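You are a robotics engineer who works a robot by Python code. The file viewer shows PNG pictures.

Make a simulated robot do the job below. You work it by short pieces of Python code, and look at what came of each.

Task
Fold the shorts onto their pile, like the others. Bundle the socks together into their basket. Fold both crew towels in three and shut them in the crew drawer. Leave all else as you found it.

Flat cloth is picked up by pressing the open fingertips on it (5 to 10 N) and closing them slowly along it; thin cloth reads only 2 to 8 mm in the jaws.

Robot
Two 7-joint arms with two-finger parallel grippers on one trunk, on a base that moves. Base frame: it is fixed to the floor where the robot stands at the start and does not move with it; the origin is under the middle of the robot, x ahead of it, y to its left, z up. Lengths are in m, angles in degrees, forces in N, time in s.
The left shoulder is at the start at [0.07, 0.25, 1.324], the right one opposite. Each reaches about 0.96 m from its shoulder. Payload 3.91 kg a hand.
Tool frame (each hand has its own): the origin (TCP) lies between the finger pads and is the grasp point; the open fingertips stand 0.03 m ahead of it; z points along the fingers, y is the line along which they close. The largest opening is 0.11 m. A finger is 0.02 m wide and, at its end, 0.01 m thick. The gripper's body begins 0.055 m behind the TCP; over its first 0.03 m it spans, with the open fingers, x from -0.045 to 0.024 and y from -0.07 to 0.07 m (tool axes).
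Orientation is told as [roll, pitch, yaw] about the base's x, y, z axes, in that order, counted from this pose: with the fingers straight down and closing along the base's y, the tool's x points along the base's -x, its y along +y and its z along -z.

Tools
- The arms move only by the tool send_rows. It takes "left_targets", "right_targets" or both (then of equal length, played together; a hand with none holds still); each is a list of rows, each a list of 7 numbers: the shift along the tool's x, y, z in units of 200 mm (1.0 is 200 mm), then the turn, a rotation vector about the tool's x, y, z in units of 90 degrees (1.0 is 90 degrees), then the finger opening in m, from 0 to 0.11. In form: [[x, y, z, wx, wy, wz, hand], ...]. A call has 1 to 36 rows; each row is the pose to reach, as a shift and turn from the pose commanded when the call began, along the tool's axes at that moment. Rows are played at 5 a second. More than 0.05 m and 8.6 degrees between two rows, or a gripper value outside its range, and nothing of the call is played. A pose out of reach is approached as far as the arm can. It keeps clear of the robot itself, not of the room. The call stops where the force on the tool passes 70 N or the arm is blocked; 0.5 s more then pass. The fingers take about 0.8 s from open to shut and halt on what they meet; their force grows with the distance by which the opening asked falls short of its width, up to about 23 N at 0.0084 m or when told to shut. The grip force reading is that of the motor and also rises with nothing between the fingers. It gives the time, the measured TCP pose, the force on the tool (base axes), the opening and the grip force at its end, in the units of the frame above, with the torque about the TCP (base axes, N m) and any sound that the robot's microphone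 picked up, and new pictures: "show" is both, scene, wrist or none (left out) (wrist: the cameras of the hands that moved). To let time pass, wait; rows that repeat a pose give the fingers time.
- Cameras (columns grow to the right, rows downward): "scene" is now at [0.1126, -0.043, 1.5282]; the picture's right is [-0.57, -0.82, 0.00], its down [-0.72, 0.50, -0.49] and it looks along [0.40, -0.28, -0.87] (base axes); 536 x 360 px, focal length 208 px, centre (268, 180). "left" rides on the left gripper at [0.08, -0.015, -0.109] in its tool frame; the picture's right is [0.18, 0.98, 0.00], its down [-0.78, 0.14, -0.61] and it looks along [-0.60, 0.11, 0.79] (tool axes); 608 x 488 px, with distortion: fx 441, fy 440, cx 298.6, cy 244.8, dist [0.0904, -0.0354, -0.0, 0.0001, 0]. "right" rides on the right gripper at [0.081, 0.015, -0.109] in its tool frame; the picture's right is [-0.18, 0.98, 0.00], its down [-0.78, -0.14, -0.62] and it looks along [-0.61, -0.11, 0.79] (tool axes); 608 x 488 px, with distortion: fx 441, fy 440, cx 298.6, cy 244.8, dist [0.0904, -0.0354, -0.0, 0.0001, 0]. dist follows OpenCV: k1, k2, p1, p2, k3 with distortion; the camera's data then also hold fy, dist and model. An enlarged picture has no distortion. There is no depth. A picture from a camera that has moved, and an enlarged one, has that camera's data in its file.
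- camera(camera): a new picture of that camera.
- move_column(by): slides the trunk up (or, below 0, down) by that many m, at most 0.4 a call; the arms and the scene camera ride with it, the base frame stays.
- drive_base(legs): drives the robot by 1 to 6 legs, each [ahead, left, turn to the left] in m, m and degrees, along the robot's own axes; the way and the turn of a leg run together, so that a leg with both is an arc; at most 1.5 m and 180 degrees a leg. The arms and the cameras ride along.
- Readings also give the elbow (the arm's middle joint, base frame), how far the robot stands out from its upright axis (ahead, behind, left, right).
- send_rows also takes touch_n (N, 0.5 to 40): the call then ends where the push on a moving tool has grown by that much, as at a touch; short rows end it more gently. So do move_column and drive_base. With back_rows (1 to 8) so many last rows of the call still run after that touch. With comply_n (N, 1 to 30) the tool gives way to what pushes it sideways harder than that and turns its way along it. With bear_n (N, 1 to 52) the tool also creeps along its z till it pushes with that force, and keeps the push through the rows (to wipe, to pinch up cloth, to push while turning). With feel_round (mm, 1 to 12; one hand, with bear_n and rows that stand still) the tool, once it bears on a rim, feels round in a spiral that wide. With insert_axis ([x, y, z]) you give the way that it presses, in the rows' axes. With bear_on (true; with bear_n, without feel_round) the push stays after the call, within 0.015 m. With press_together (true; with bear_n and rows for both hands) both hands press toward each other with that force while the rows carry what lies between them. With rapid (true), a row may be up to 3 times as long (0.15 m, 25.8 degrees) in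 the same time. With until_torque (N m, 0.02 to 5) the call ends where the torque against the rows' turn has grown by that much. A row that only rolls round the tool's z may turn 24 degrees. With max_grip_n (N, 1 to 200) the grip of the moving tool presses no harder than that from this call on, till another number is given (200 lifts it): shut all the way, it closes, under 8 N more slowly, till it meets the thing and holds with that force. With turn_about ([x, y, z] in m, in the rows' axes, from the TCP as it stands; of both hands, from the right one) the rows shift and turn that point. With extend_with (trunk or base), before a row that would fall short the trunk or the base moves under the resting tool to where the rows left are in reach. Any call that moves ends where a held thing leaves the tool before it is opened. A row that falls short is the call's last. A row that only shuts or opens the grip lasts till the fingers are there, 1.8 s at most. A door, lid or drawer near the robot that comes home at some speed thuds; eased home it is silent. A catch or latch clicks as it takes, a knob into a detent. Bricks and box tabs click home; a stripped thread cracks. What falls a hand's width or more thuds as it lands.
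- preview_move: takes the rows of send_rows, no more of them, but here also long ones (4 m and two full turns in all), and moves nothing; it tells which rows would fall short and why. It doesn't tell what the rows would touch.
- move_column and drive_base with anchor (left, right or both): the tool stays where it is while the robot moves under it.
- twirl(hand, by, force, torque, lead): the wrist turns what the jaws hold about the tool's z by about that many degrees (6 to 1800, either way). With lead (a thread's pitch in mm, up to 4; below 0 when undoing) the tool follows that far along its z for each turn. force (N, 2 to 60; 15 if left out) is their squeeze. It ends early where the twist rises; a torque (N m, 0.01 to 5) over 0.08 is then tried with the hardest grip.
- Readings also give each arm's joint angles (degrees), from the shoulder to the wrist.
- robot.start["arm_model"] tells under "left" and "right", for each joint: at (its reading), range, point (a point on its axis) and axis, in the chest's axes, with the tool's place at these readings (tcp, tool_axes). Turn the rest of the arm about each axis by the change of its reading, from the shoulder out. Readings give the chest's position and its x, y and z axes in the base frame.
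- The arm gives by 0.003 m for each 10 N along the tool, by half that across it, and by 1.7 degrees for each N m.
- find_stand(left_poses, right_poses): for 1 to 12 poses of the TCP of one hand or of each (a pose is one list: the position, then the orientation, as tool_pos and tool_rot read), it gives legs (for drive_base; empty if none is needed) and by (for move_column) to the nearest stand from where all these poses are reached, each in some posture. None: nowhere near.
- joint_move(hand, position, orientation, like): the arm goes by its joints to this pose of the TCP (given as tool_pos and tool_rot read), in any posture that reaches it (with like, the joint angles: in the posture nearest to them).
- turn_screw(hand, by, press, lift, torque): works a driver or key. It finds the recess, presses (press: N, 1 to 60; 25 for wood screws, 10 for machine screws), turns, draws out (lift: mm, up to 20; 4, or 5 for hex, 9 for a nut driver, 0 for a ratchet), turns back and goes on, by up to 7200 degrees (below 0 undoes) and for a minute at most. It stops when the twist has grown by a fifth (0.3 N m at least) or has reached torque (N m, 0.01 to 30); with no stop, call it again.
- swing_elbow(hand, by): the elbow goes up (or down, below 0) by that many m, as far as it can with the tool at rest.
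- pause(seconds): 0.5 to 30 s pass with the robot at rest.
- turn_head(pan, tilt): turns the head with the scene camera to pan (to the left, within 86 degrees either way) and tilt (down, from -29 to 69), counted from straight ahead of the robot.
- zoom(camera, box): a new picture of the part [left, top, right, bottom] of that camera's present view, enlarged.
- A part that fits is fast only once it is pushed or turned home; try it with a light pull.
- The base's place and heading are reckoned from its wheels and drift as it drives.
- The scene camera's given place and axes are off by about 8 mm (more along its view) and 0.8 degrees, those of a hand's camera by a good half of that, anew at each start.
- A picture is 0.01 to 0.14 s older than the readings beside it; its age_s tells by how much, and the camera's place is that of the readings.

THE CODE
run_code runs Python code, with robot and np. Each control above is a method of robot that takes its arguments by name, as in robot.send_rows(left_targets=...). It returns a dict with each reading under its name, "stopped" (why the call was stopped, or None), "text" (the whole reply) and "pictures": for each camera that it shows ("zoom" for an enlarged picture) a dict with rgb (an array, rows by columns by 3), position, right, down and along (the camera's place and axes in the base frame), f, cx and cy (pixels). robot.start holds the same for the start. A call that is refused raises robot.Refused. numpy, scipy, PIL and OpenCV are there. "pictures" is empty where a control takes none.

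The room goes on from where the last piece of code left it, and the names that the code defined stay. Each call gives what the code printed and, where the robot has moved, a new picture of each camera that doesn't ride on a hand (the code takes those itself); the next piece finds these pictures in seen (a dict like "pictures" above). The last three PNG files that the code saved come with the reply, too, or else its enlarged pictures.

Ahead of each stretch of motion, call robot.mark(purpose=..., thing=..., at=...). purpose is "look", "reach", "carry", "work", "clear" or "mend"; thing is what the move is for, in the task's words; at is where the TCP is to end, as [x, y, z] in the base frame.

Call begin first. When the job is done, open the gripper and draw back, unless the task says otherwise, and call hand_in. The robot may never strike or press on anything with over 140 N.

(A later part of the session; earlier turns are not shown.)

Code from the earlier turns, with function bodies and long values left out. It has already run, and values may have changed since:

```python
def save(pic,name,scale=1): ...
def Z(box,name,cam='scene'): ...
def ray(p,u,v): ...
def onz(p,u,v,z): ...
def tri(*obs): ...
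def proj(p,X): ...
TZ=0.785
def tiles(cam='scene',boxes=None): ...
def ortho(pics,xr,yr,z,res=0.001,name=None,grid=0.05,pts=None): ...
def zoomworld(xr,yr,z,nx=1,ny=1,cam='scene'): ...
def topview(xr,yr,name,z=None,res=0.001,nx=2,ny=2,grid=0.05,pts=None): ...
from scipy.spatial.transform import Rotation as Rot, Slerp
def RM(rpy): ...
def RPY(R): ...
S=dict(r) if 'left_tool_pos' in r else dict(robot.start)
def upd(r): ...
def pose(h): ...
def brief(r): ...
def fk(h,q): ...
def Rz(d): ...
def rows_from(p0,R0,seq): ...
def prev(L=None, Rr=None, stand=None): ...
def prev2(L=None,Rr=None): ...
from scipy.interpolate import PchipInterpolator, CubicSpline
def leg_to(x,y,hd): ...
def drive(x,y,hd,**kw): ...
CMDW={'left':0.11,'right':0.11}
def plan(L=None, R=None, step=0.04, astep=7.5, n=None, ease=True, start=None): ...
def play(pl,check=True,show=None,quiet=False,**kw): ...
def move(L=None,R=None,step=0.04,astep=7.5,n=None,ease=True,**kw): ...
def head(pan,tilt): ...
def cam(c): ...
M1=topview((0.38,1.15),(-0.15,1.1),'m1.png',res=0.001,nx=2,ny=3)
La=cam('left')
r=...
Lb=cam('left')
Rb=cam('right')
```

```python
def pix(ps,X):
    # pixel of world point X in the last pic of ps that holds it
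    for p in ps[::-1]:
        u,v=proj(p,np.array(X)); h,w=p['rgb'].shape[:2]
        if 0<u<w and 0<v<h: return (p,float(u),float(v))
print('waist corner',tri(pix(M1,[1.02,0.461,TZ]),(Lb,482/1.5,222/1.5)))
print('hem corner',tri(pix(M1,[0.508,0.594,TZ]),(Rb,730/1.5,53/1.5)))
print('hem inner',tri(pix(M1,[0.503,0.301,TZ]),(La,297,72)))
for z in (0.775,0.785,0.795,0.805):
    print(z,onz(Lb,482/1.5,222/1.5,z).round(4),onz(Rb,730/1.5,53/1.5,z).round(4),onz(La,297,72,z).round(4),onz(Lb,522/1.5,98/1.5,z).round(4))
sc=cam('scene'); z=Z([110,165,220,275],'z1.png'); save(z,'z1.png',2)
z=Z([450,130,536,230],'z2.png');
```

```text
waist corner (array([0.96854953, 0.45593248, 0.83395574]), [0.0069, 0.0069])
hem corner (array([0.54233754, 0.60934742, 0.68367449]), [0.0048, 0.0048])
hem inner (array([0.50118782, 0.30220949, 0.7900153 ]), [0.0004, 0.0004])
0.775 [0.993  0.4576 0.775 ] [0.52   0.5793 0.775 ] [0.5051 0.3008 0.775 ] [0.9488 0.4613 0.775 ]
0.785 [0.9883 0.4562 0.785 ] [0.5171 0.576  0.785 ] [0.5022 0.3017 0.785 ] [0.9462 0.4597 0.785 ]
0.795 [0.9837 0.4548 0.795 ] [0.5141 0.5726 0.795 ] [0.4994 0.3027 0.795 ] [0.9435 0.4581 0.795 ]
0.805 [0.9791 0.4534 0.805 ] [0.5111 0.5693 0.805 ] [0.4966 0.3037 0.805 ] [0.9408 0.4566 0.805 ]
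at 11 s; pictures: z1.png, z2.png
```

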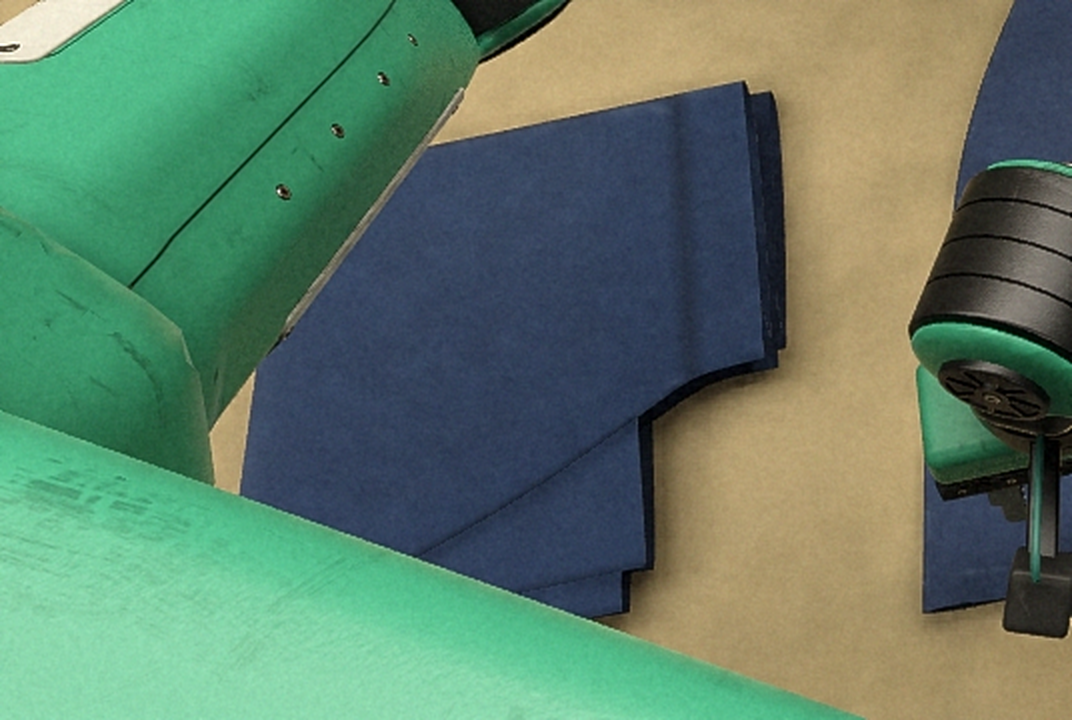

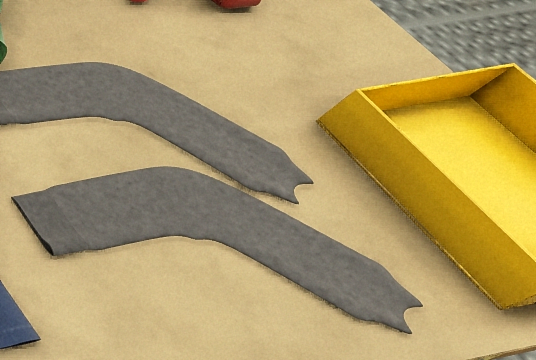

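```python
robot.mark(purpose='reach',thing='shorts',at=[0.955,0.423,0.83])
r=move(L=[([0.955,0.423,0.858],[0,0,0],0.05)],R=[([0.545,0.535,0.858],[0,0,0],0.05)],step=0.02)
Lc=cam('left');Rc=cam('right'); save(Lc,'l.png',1.5);save(Rc,'r.png',1.5)
```

```text
t 12.3 stopped: None
  left [0.9549, 0.422, 0.8581] [0.1, 0.0, -0.1] F [0.5, 0.3, 0.2] w 0.0504 g 0.1 el [0.6969, 0.6841, 1.12] q [55.1, 24.3, -57.6, 49.6, 55.7, -80.9, 48.4]
  right [0.5449, 0.5353, 0.8579] [0.1, 0.0, 0.1] F [-0.1, 0.0, 0.0] w 0.0508 g 0.0 el [0.359, 0.214, 1.0201] q [39.3, -7.8, -87.3, 89.0, 39.0, -96.8, 62.5]
  # left joints allow a turn about the tool's z of: [220.0, -130.0]
  # right joints allow a turn about the tool's z of: [60.0, -250.0]
at 12 s; pictures: scene, l.png, r.png
```

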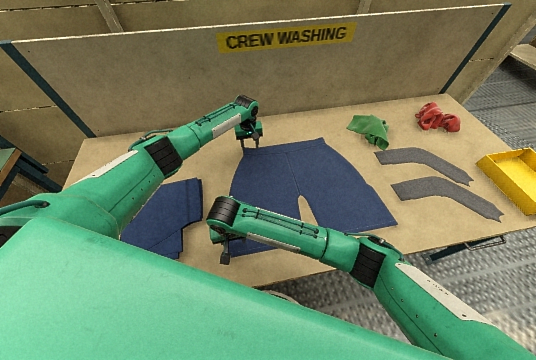

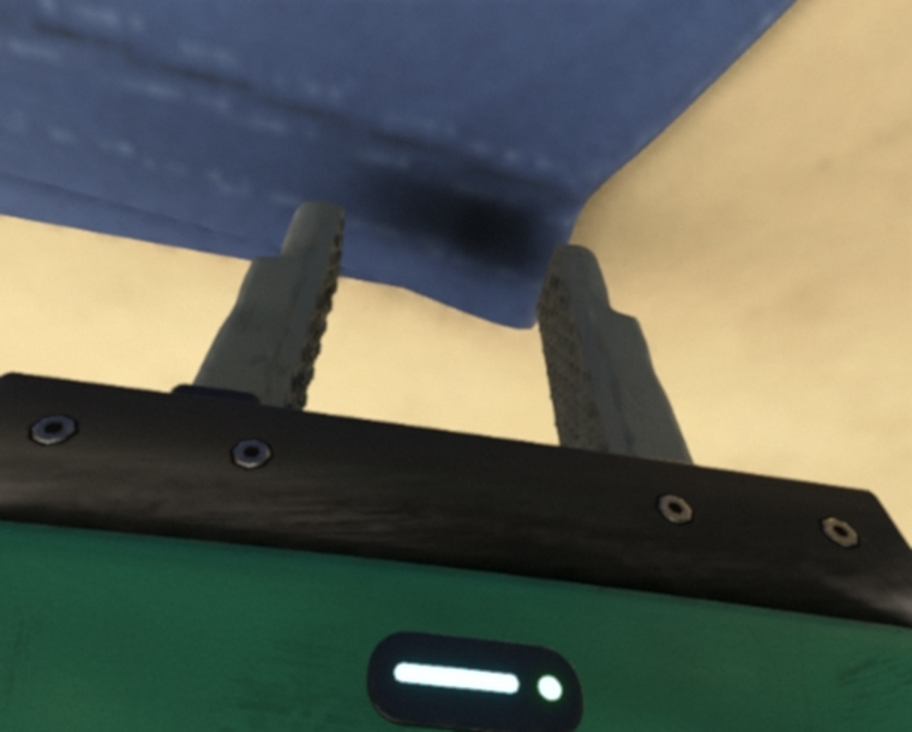

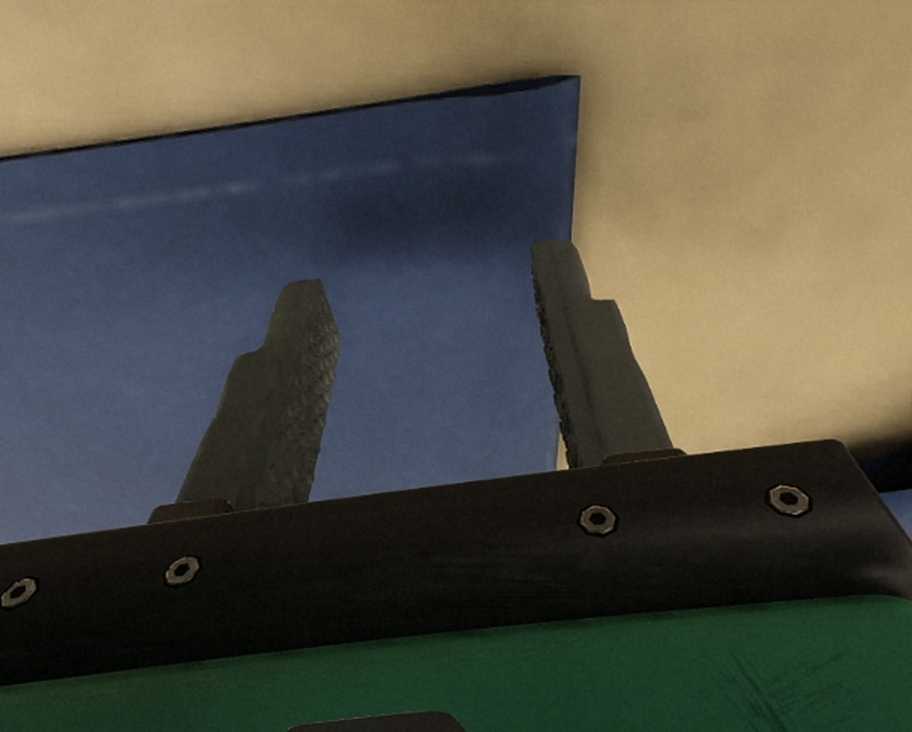

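```python
print('hem',tri((Rb,730/1.5,53/1.5),(Rc,580/1.5,75/1.5)))
print('waist',tri((Lb,480/1.5,222/1.5),(Lc,530/1.5,327/1.5)),tri((Lb,522/1.5,98/1.5),(Lc,585/1.5,203/1.5)))
for h,p in(('left',Lc),('right',Rc)):
    P,R,w=pose(h)
    for s in(-1,1):
        for x in (0.01,-0.01):
            u,v=proj(p,P+R@np.array([x,s*w/2,0.03])); print(h,s,x,(u*1.5).round(),(v*1.5).round())
def tipchk(p,h,u,v):
    P,R,w=pose(h); return (R.T@(onz(p,u/1.5,v/1.5,P[2]-0.03)-P)).round(4)
print(tipchk(Lc,'left',343,206),tipchk(Lc,'left',557,244),tipchk(Lc,'left',536,310))
print(tipchk(Rc,'right',320,279),tipchk(Rc,'right',532,243),tipchk(Rc,'right',340,342))
```

```text
hem (array([0.51422573, 0.57320475, 0.79327061]), [0.0003, 0.0003])
waist (array([0.98163917, 0.45260335, 0.80094274]), [0.0009, 0.0009]) (array([0.9437437 , 0.45807064, 0.79460971]), [0.0002, 0.0002])
left -1 0.01 347.0 225.0
left -1 -0.01 340.0 300.0
left 1 0.01 563.0 261.0
left 1 -0.01 540.0 330.0
right -1 0.01 336.0 262.0
right -1 -0.01 358.0 331.0
right 1 0.01 552.0 227.0
right 1 -0.01 559.0 301.0
[ 0.0145 -0.0264  0.03  ] [0.0139 0.0227 0.03  ] [-0.0044  0.0227  0.03  ]
[ 0.0064 -0.0303  0.0299] [0.0068 0.0205 0.03  ] [-0.0124 -0.0308  0.0299]
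at 12 s; pictures: none, as the robot has not moved
```

```python
def pinch(hands,w0=None,bear=7,nwait=4,nclose=8,**kw):
    a={}
    for h in hands:
        w=CMDW[h] if w0 is None else w0
        a[h+'_targets']=[[0,0,0,0,0,0,float(w)]]*nwait+[[0,0,0,0,0,0,float(x)] for x in np.linspace(w,0,nclose+1)[1:]]+[[0,0,0,0,0,0,0.0]]
        CMDW[h]=0.0
    r=upd(robot.send_rows(**a,bear_n=bear,**kw)); brief(r); return r
robot.mark(purpose='reach',thing='shorts',at=[0.96,0.425,0.82])
r=move(L=[([0.96,0.425,0.818],[0,0,0],0.05)],R=[([0.543,0.541,0.818],[0,0,0],0.05)],step=0.012,touch_n=3)
Ld=cam('left');Rd=cam('right'); save(Ld,'l.png',1.5);save(Rd,'r.png',1.5)
```

```text
t 14.2 stopped: stopped in row 4 (left hand): the force on the tool changed by as much as was asked; the commanded pose now lies on the row's line, as far along as the tool got
  left [0.9582, 0.4245, 0.8322] [-0.4, 0.2, 0.0] F [0.8, 0.0, 2.0] w 0.0504 g 0.1 el [0.692, 0.6718, 1.114] q [54.4, 22.3, -57.1, 44.2, 55.4, -77.7, 45.5]
  right [0.5441, 0.5393, 0.8312] [-0.1, 0.1, 0.1] F [0.0, 0.0, 0.1] w 0.05 g 0.6 el [0.3529, 0.2199, 1.013] q [37.7, -8.2, -88.5, 85.6, 37.4, -94.0, 61.4]
  # left joints allow a turn about the tool's z of: [220.0, -130.0]
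  # right joints allow a turn about the tool's z of: [50.0, -250.0]
  # stopped in row 4 (left hand): the force on the tool changed by as much as was asked; the commanded pose now lies on the row's line, as far along as the tool got
at 14 s; pictures: scene, l.png, r.png
```

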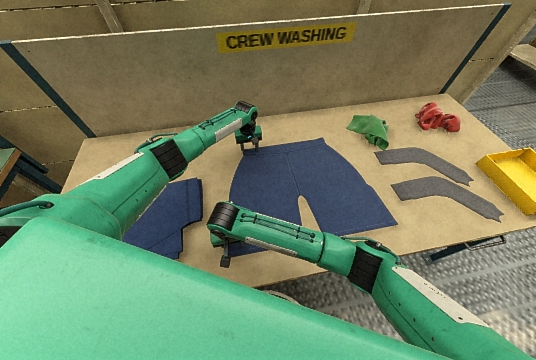

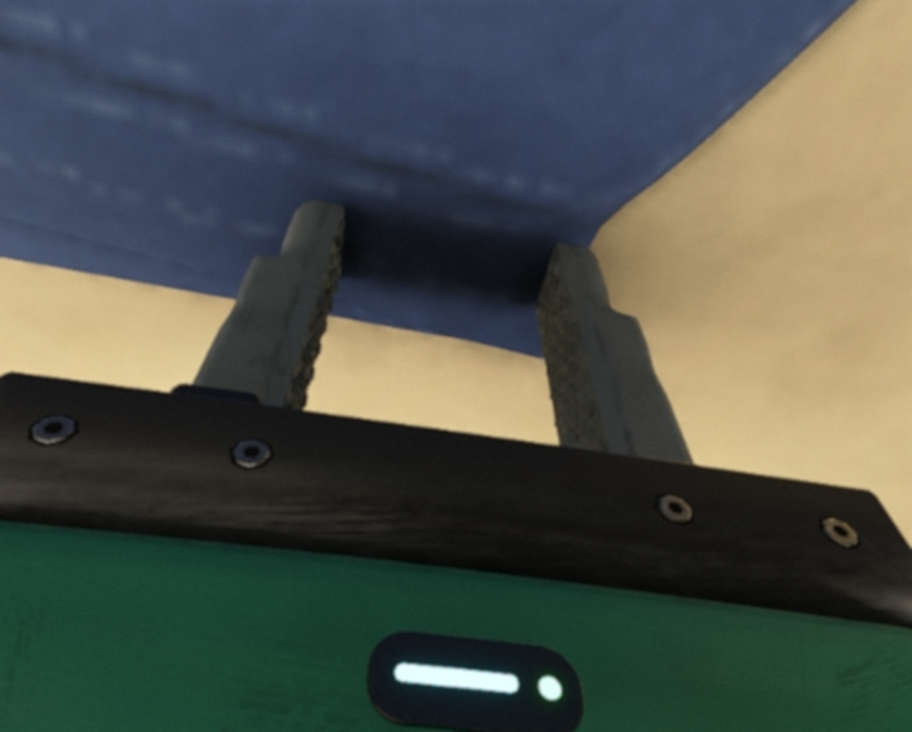

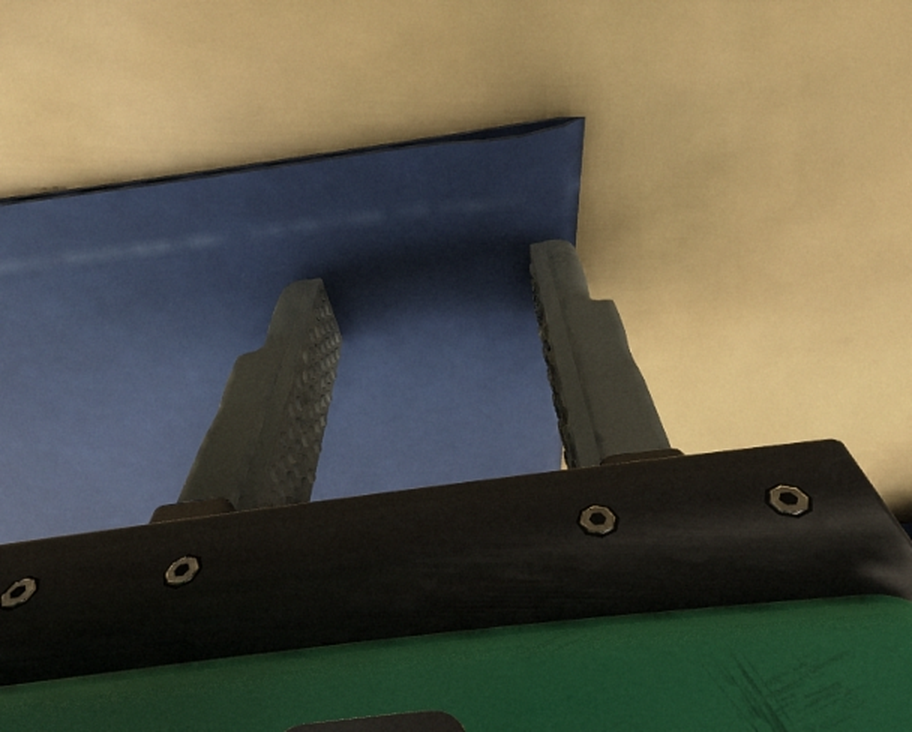

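```python
r=pinch(['left','right'],nwait=5)
Ld=cam('left');Rd=cam('right'); save(Ld,'l.png',1.5);save(Rd,'r.png',1.5)
```

```text
t 22.8 stopped: None
  left [0.9583, 0.4246, 0.8319] [-0.5, 0.4, 0.0] F [-1.5, 2.1, 8.0] w 0.008 g 7.5 el [0.6909, 0.6702, 1.1129] q [54.4, 22.0, -56.6, 43.5, 55.3, -77.6, 45.0]
  right [0.5439, 0.5389, 0.8291] [-0.2, -0.3, -0.1] F [3.1, -1.2, 5.9] w 0.0109 g 23.3 el [0.3519, 0.221, 1.0121] q [37.5, -8.2, -88.5, 85.3, 36.9, -93.7, 61.5]
  # left joints allow a turn about the tool's z of: [220.0, -130.0]
  # right joints allow a turn about the tool's z of: [50.0, -250.0]
at 23 s; pictures: scene, l.png, r.png
```

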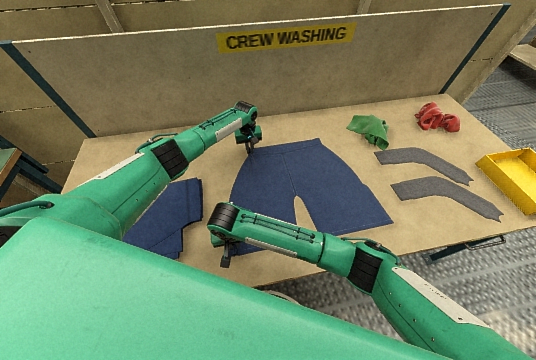

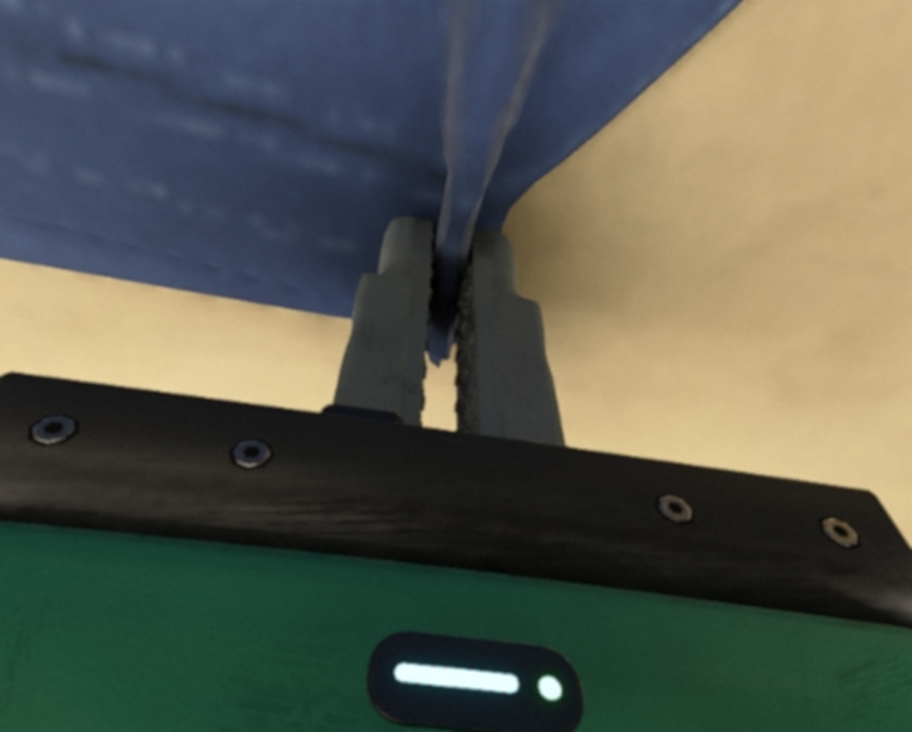

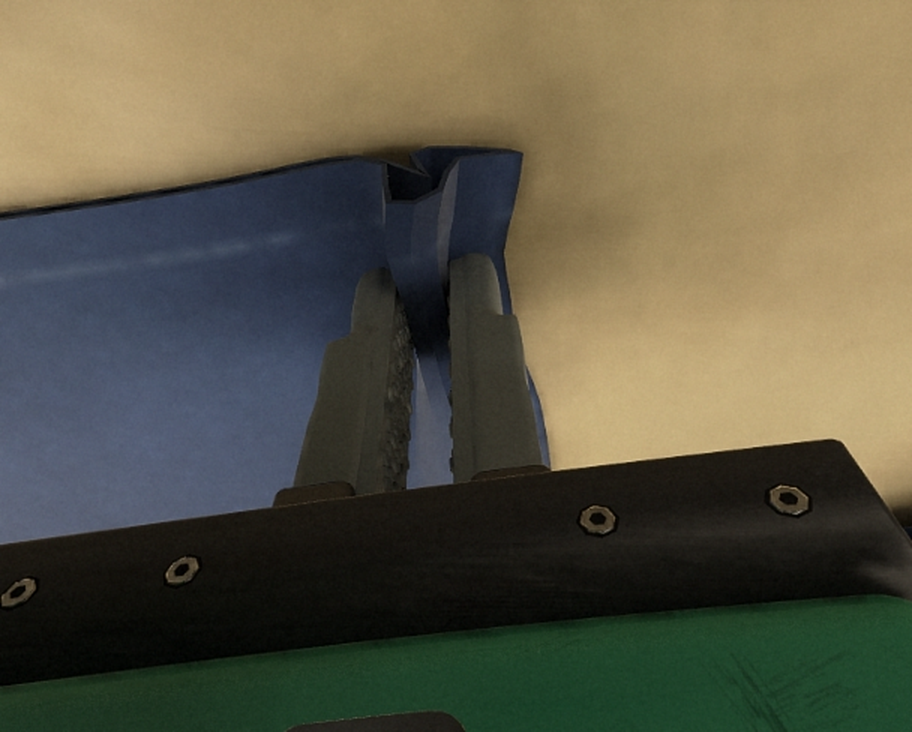

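```python
TZ=0.80
M2=topview((0.38,1.15),(-0.15,0.75),'m1.png',res=0.0008,nx=2,ny=3)
for h in('left','right'):
    P,R,w=pose(h); print(P+R@np.array([0,0,0.03]))
```

```text
[0.95809057 0.4243382  0.80190187]
[0.54405689 0.53879501 0.79910059]
at 23 s; pictures: m1.png
```

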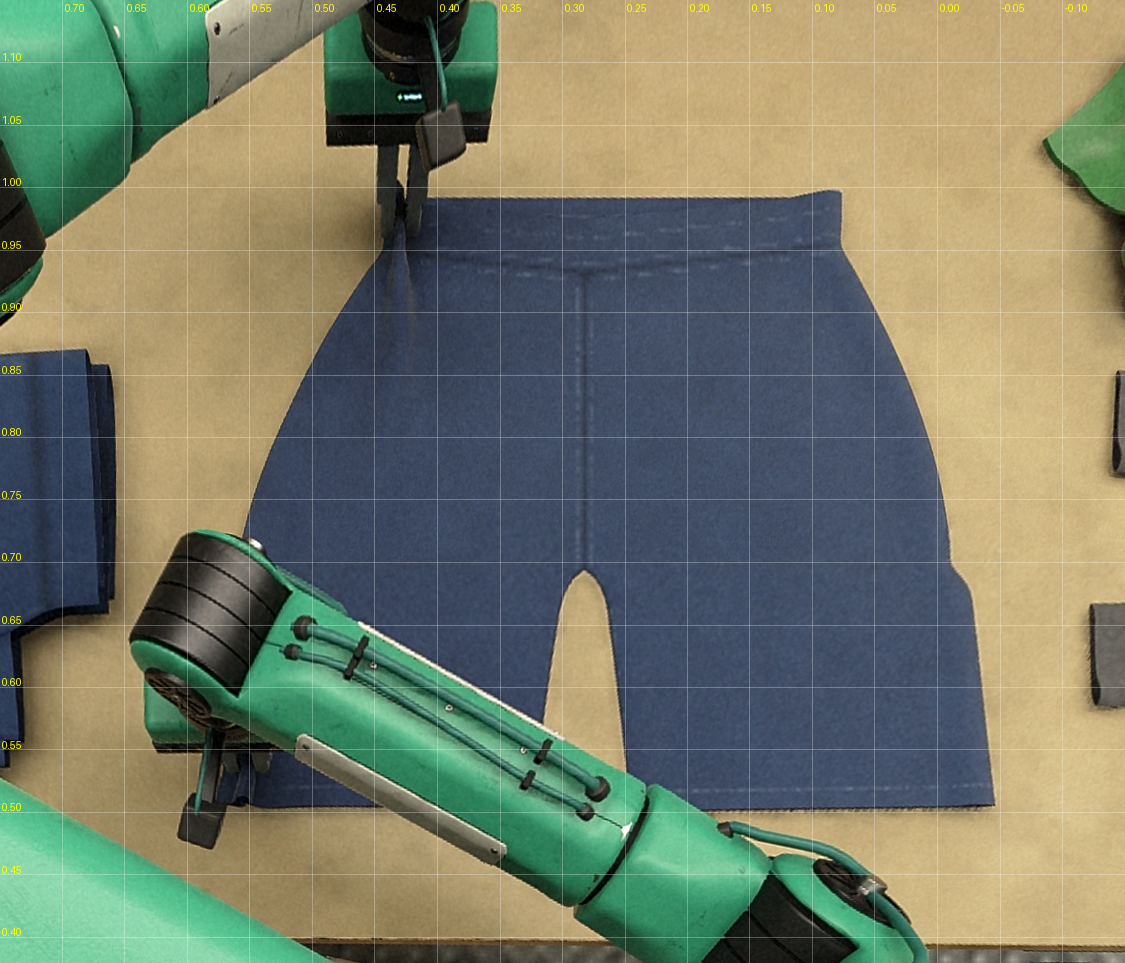

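```python
def tip(p,o,w=None):
    R=RM(o) if np.ndim(o)==1 else o
    return (np.array(p,float)-0.03*R[:,2],R,w)
robot.mark(purpose='work',thing='shorts',at=[0.958,0.385,0.915])
r=move(L=[tip([0.958,0.42,0.825],[0,0,0],0),tip([0.958,0.385,0.885],[0,-4,0],0)],R=[tip([0.544,0.525,0.85],[0,0,0],0),tip([0.548,0.38,0.99],[0,0,0],0)],step=0.025)
save(cam('left'),'l.png');save(cam('right'),'r.png'); z=Z([180,90,420,251],'z1.png'); save(z,'z1.png',2)
```

```text
t 25.7 stopped: None
  left [0.9553, 0.3843, 0.9116] [0.2, -4.1, 0.2] F [-0.4, 0.1, -0.4] w 0.007 g 5.2 el [0.7041, 0.672, 1.1341] q [57.9, 23.2, -57.1, 54.8, 52.1, -84.8, 53.9]
  right [0.5492, 0.3782, 1.0162] [0.3, 0.4, 0.0] F [0.5, 0.2, -0.5] w 0.0105 g 23.3 el [0.391, 0.046, 1.1569] q [64.9, 10.9, -84.5, 111.6, 67.3, -99.0, 68.1]
  # left joints allow a turn about the tool's z of: [230.0, -150.0]
  # right joints allow a turn about the tool's z of: [110.0, -240.0]
at 26 s; pictures: scene, l.png, r.png, z1.png
```

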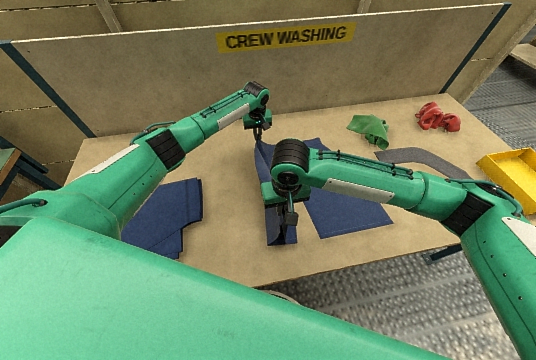

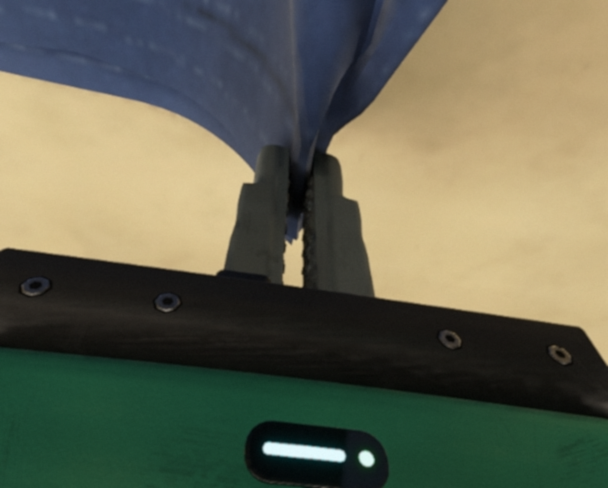

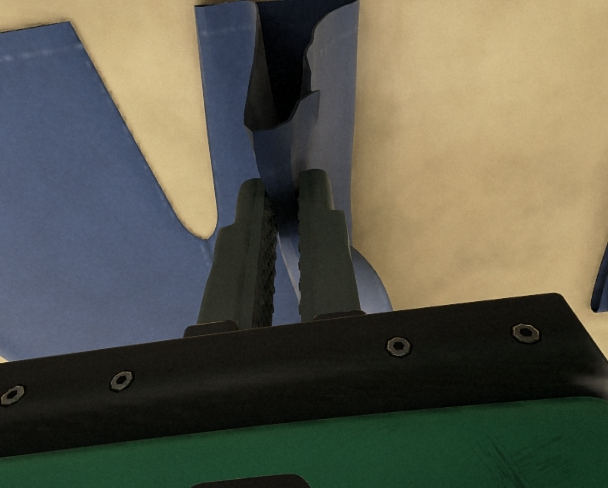

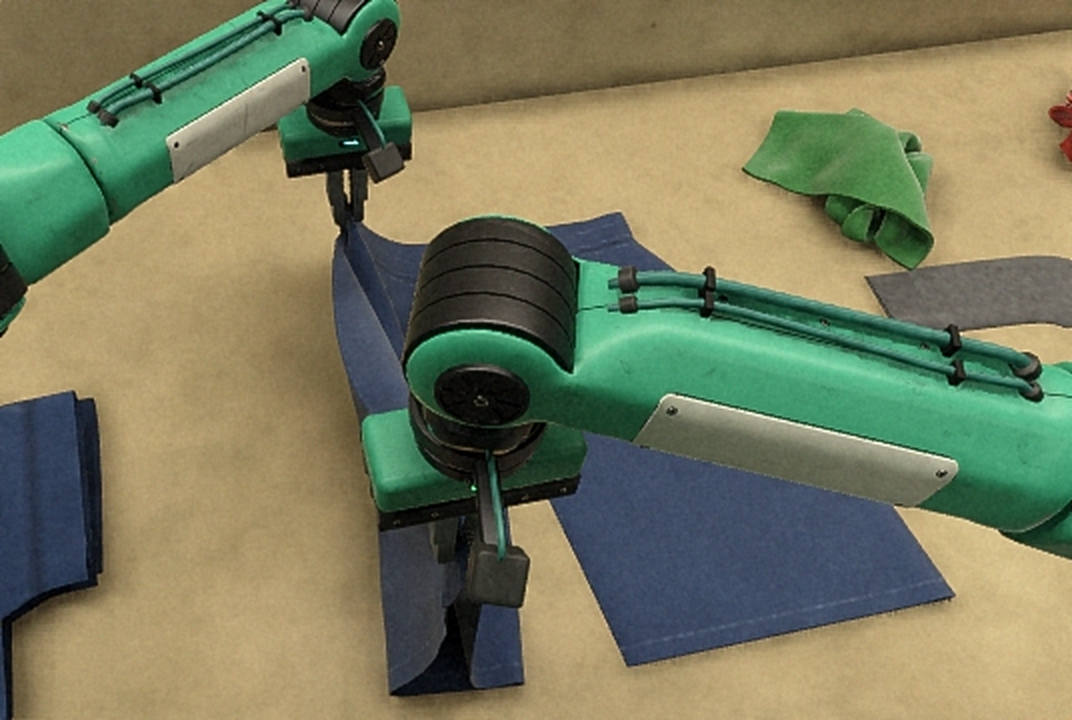

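```python
robot.mark(purpose='work',thing='shorts',at=[0.955,0.14,0.86])
r=drive(0.1643,0.31,-29.8); brief(r)
pl=plan(L=[tip([0.958,0.142,0.848],[20,-8,0],0)],R=[tip([0.544,0.03,0.88],[25,0,0],0)],step=0.025)
r=play(pl)
save(cam('left'),'l.png');save(cam('right'),'r.png'); M3=topview((0.38,1.15),(-0.15,0.6),'m1.png',res=0.0008,nx=2,ny=2)
```

```text
base [0.1681, 0.302, -29.9] [0.8, 0.29, 0.48, 0.37]
t 28.3 stopped: None
  left [0.9524, 0.1575, 0.9116] [0.2, -4.1, 0.1] F [0.1, 0.2, 0.0] w 0.007 g 5.7 el [0.7019, 0.446, 1.134] q [57.9, 23.3, -57.1, 54.9, 52.1, -84.8, 53.9]
  right [0.5462, 0.1531, 1.0159] [0.3, 0.3, -0.2] F [0.6, 0.2, -0.6] w 0.0105 g 23.1 el [0.3871, -0.1789, 1.1568] q [64.9, 10.9, -84.5, 111.6, 67.2, -99.0, 68.1]
t 31.3 stopped: None
  left [0.9543, 0.1318, 0.876] [20.1, -8.3, 0.0] F [-1.3, -0.5, -0.5] w 0.007 g 5.2 el [0.68, 0.3311, 1.1539] q [63.7, 7.2, -66.6, 29.0, 41.3, -86.9, 54.1]
  right [0.5439, 0.0177, 0.9071] [25.1, -0.3, 0.1] F [0.4, 0.3, -0.6] w 0.0101 g 23.0 el [0.232, -0.2651, 1.11] q [50.7, 34.0, -76.8, 103.0, 77.2, -72.8, 32.3]
  # left joints allow a turn about the tool's z of: [230.0, -120.0]
  # right joints allow a turn about the tool's z of: [140.0, -200.0]
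at 31 s; pictures: scene, l.png, r.png, m1.png
```

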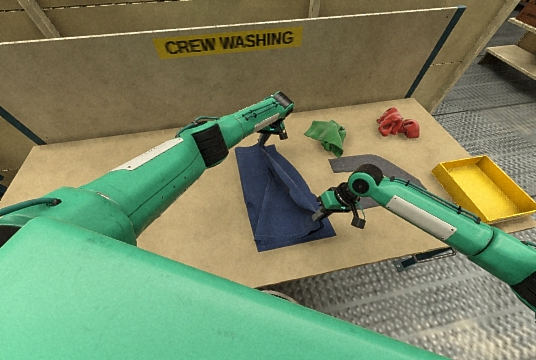

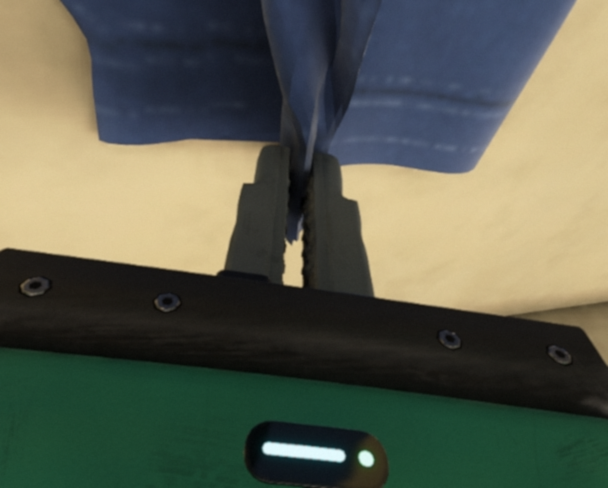

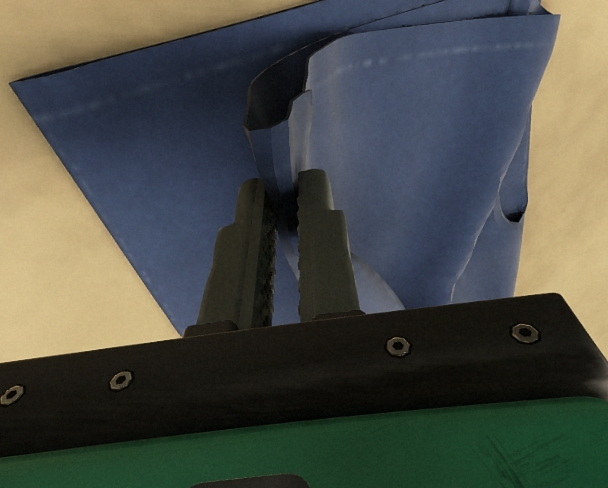

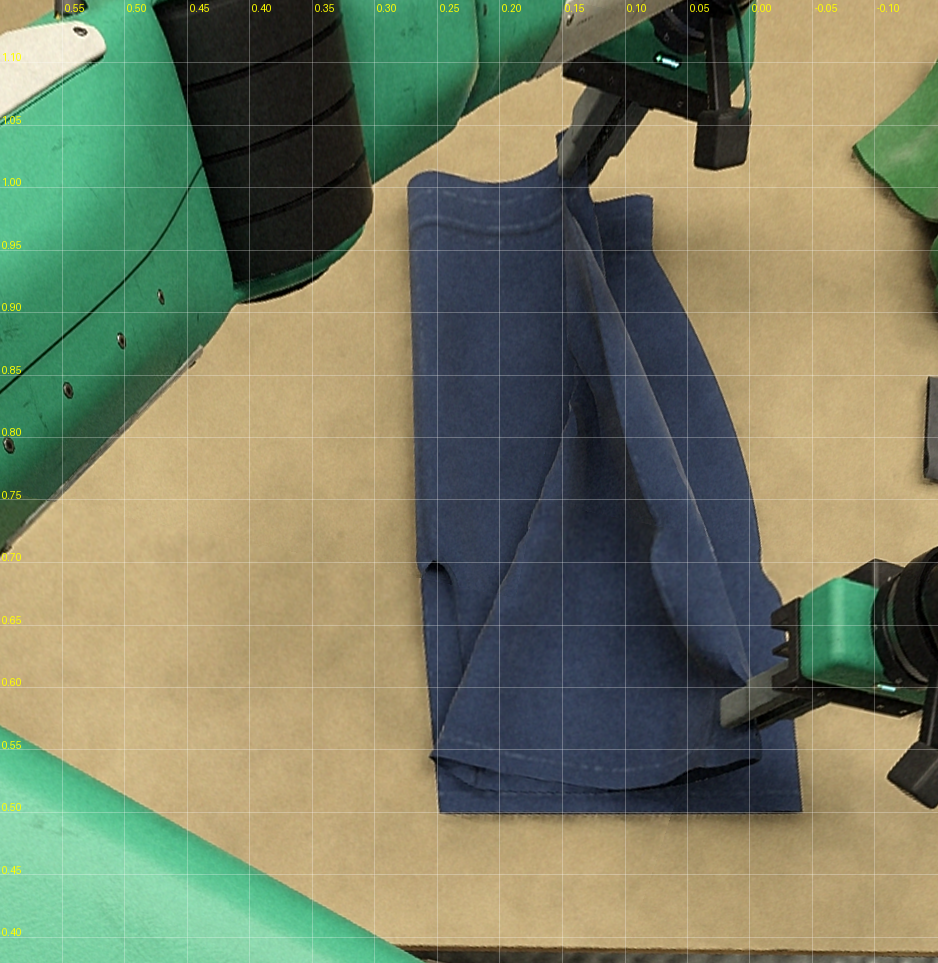

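```python
Re=cam('right');Le=cam('left')
print('inner corner',tri(pix(M3,[0.545,0.256,TZ]),(Re,558,15)))
print('low hem corner',onz(Re,9,82,0.794),'crotch',onz(Re,512,221,0.797))
print('waist corner low',onz(Le,99,141,0.80),'fold end',onz(Le,472,172,0.81))
z=Z([215,130,375,262],'z1.png'); save(z,'z1.png',2.2)
z=Z([300,0,608,300],'z2.png',cam='right'); save(z,'z2.png',1.5)
```

```text
inner corner (array([0.55321687, 0.25592926, 0.78497084]), [0.0028, 0.0028])
low hem corner [ 0.50317729 -0.05040031  0.794     ] crotch [0.70062842 0.23214686 0.797     ]
waist corner low [0.97372753 0.07766713 0.8       ] fold end [0.98505319 0.26447826 0.81      ]
at 31 s; pictures: z1.png, z2.png
```

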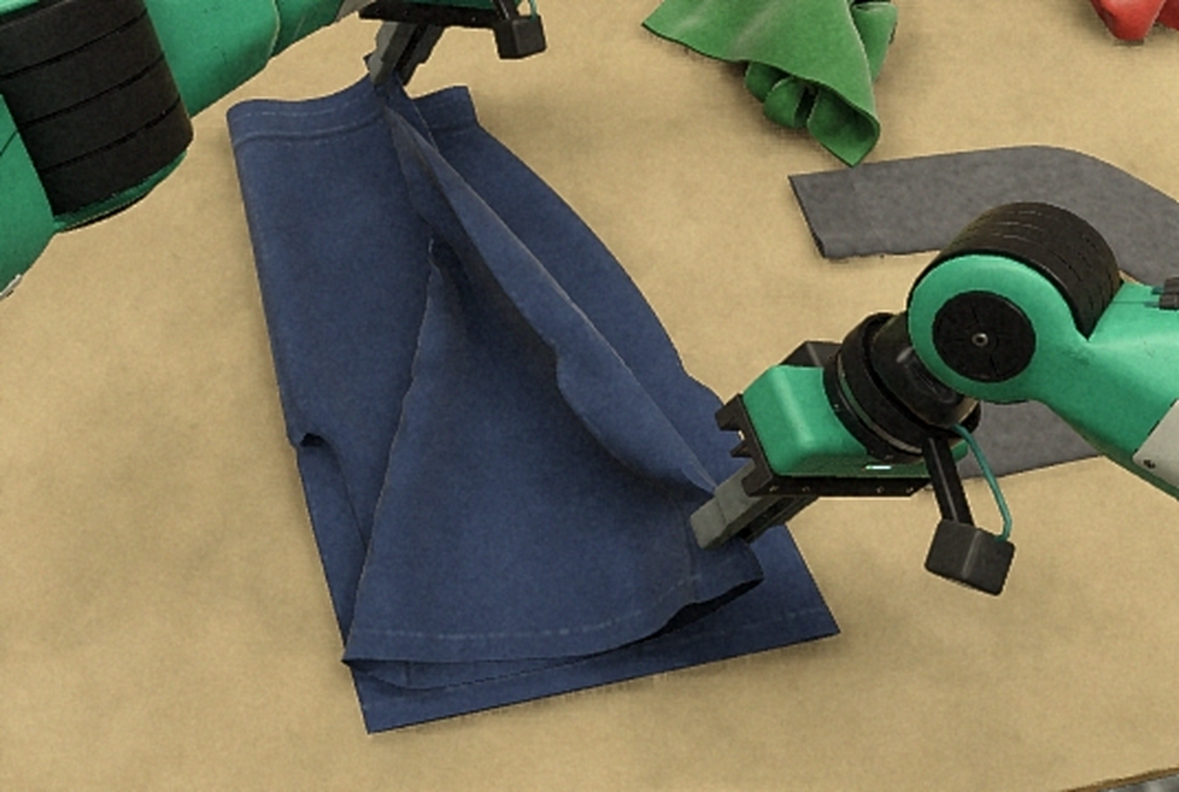

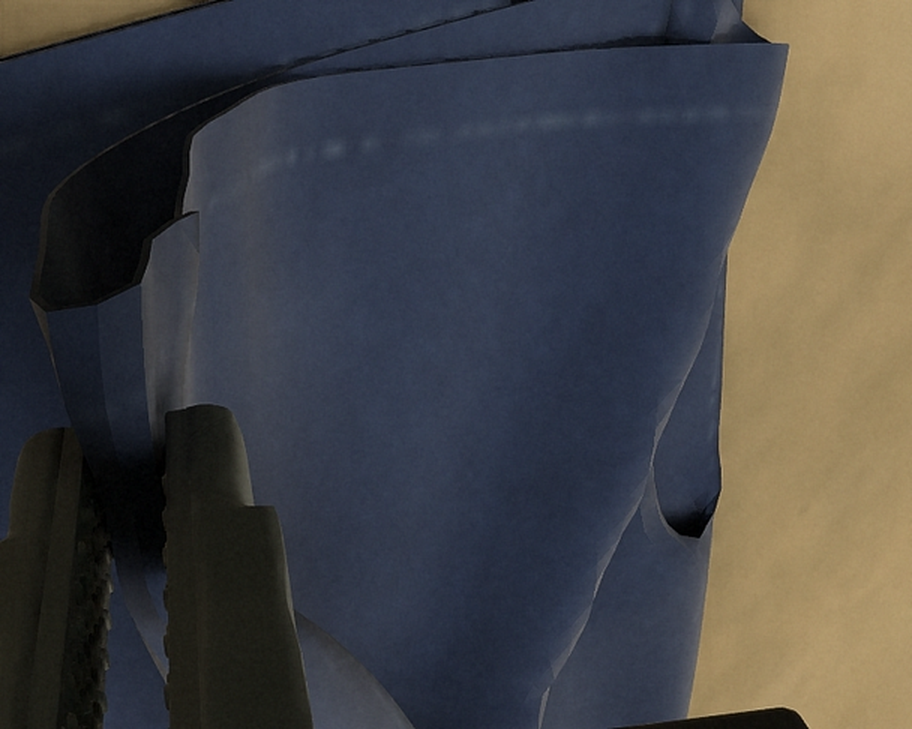

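```python
robot.mark(purpose='work',thing='shorts',at=[0.955,0.12,0.85])
r=move(L=[tip([0.958,0.128,0.826],[24,-9,0],0)],R=[tip([0.541,0.008,0.826],[35,0,0],0)],step=0.02)
if r:
    robot.mark(purpose='clear',thing='shorts',at=[0.93,0.11,0.94])
    r=move(L=[tip([0.958,0.124,0.83],[24,-9,0],0.04),tip([0.955,0.112,0.86],[20,-9,0],0.05),tip([0.93,0.11,0.91],[10,-9,0],0.05)],R=[tip([0.541,0.002,0.834],[35,0,0],0.04),tip([0.541,-0.025,0.86],[28,0,0],0.05),tip([0.56,-0.04,0.92],[10,0,0],0.05)],step=0.02)
save(cam('left'),'l.png');save(cam('right'),'r.png'); M3=topview((0.38,1.15),(-0.15,0.6),'m1.png',res=0.0008,nx=2,ny=2)
```

```text
PREVIEW left hand would fall short: row 3, 4, 5 (row 3: the arm is stretched; short by 0.005 m and 1.0 degrees; the last pose is in reach with the trunk moved by -0.05 m; with extend_with the robot looks for a place from which the rows are in reach)
at 31 s; pictures: scene, l.png, r.png, m1.png
```

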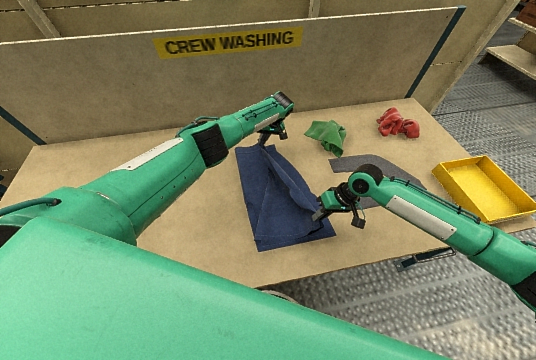

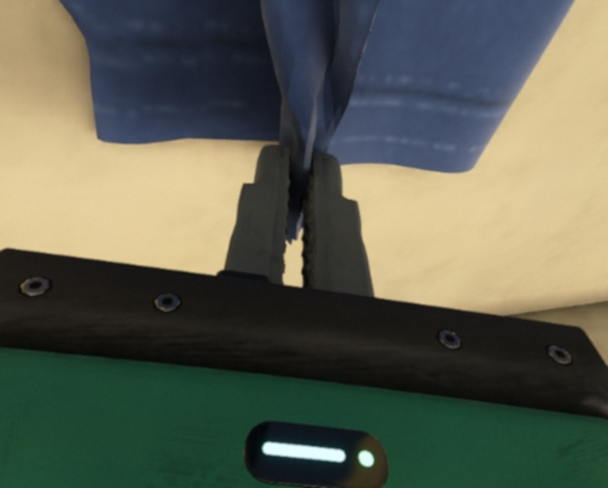

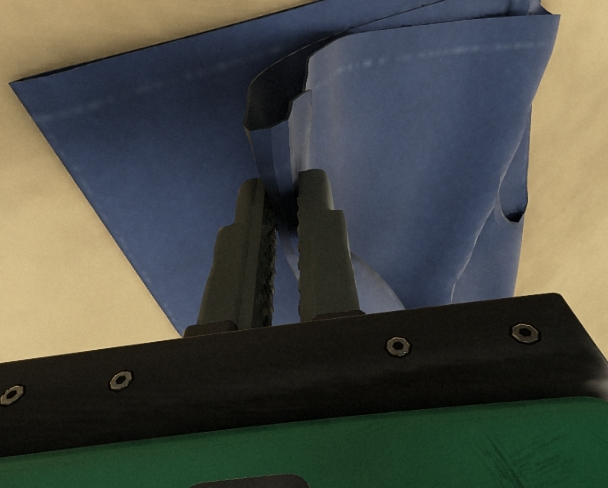

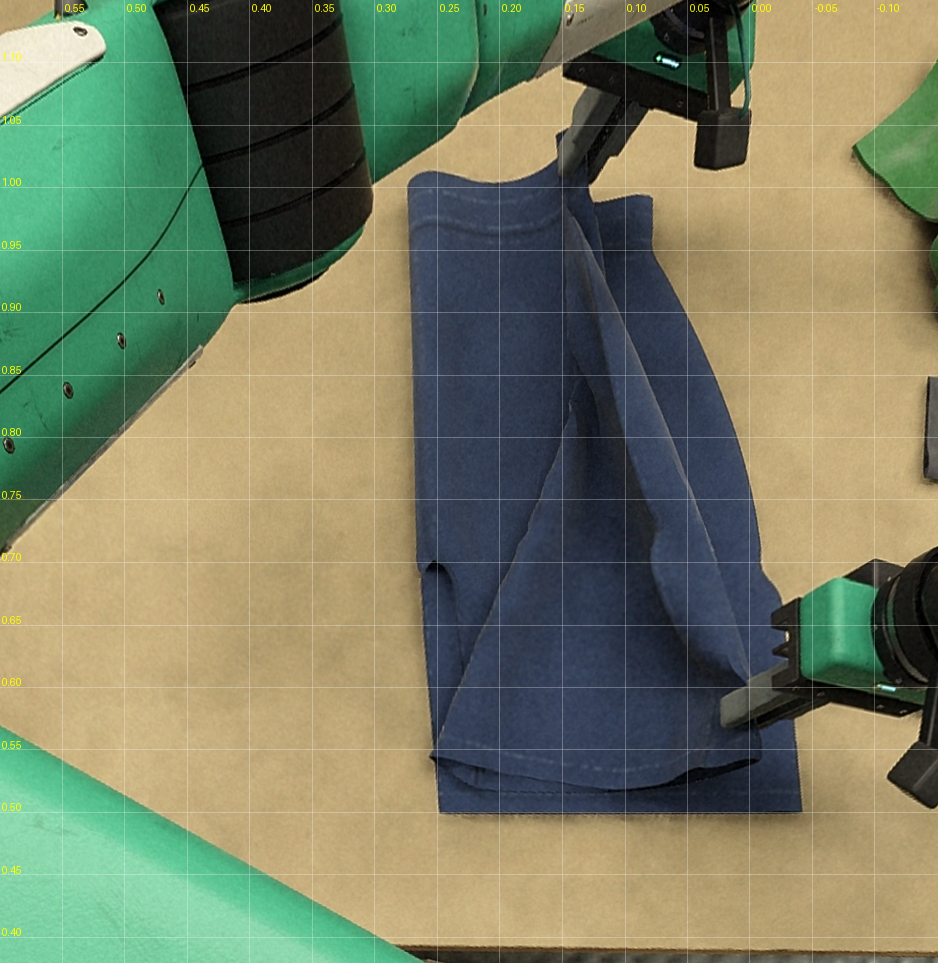

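```python
robot.mark(purpose='work',thing='shorts',at=[0.95,0.12,0.85])
r=move(L=[tip([0.957,0.129,0.826],[19,-14,0],0)],R=[tip([0.541,0.008,0.826],[35,0,0],0)],step=0.02)
if r:
    robot.mark(purpose='clear',thing='shorts',at=[0.93,0.11,0.94])
    r=move(L=[tip([0.957,0.125,0.83],[17,-14,0],0.04),tip([0.955,0.112,0.86],[14,-14,0],0.05),tip([0.93,0.11,0.91],[5,-9,0],0.05)],R=[tip([0.541,0.002,0.834],[35,0,0],0.04),tip([0.541,-0.025,0.86],[28,0,0],0.05),tip([0.56,-0.04,0.92],[10,0,0],0.05)],step=0.02)
save(cam('left'),'l.png');save(cam('right'),'r.png'); M3=topview((0.38,1.15),(-0.15,0.6),'m1.png',res=0.0008,nx=2,ny=2)
```

```text
t 32.9 stopped: None
  left [0.9496, 0.1197, 0.8537] [19.0, -13.9, 0.0] F [-0.8, -0.6, 0.2] w 0.007 g 5.2 el [0.6731, 0.33, 1.1402] q [61.7, 6.6, -68.2, 30.5, 37.8, -82.4, 59.2]
  right [0.5407, -0.0093, 0.8508] [34.9, 0.1, -0.1] F [0.8, 0.3, -0.4] w 0.0101 g 22.9 el [0.205, -0.2591, 1.0881] q [45.0, 35.4, -74.8, 92.7, 87.4, -66.6, 15.8]
  # left joints allow a turn about the tool's z of: [230.0, -120.0]
  # right joints allow a turn about the tool's z of: [150.0, -180.0]
t 35.5 stopped: None
  left [0.9258, 0.1077, 0.9397] [4.9, -9.0, 0.0] F [0.6, -0.3, -0.1] w 0.0497 g 0.1 el [0.701, 0.4109, 1.1431] q [60.6, 18.8, -60.8, 57.8, 46.5, -89.6, 62.1]
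  right [0.5605, -0.0451, 0.9492] [10.2, 0.3, -0.1] F [-0.4, 0.0, -0.2] w 0.0504 g 0.0 el [0.2498, -0.2817, 1.153] q [59.1, 35.1, -78.5, 103.9, 72.3, -83.3, 36.2]
  # left joints allow a turn about the tool's z of: [240.0, -150.0]
  # right joints allow a turn about the tool's z of: [140.0, -210.0]
at 36 s; pictures: scene, l.png, r.png, m1.png
```

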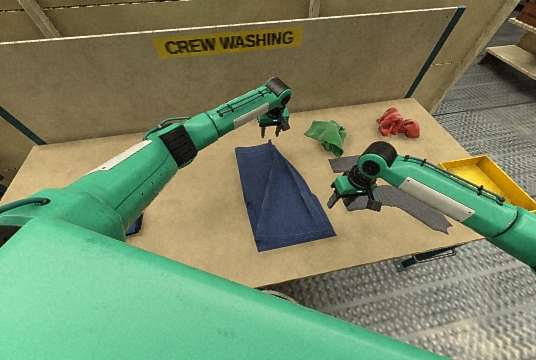

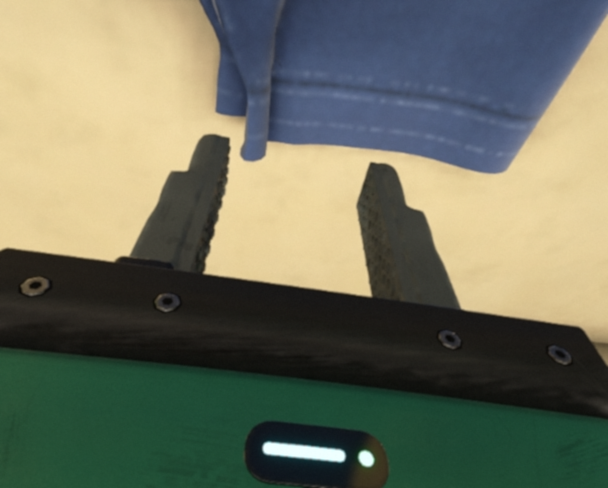

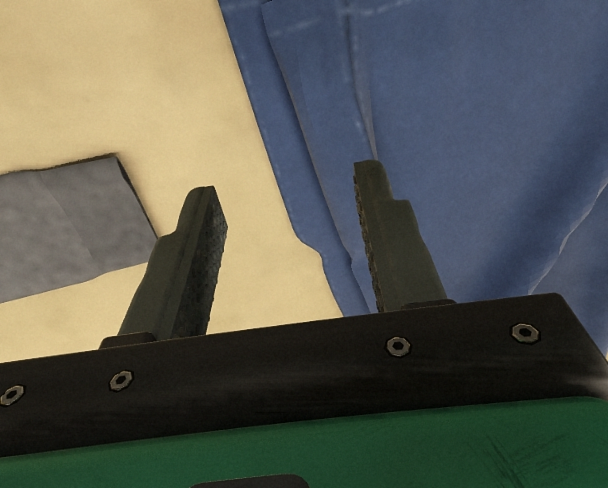

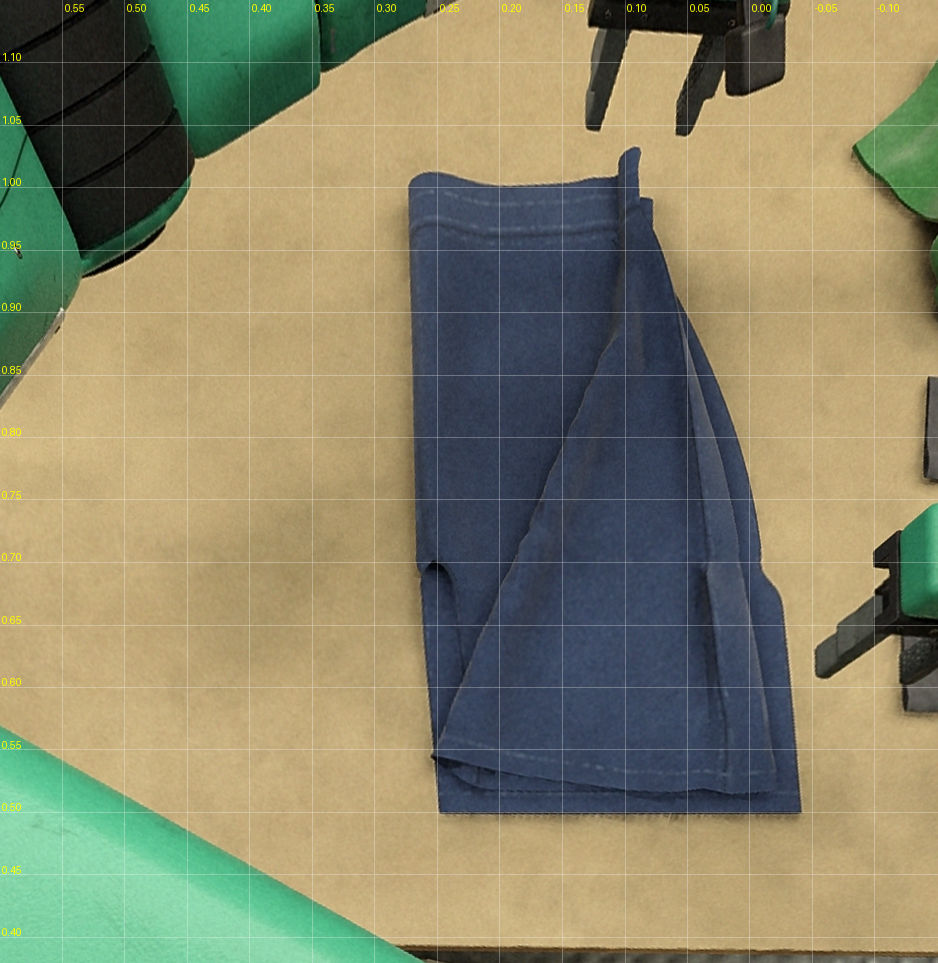

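```python
z=Z([225,130,345,262],'z1.png'); save(z,'z1.png',2.2)
z=Z([275,185,345,250],'z2.png'); save(z,'z2.png',2)
Rf=cam('right');Lf=cam('left')
z=Z([180,0,520,330],'z3.png',cam='right'); save(z,'z3.png',1.5)
```

```text
at 36 s; pictures: z1.png, z2.png, z3.png
```

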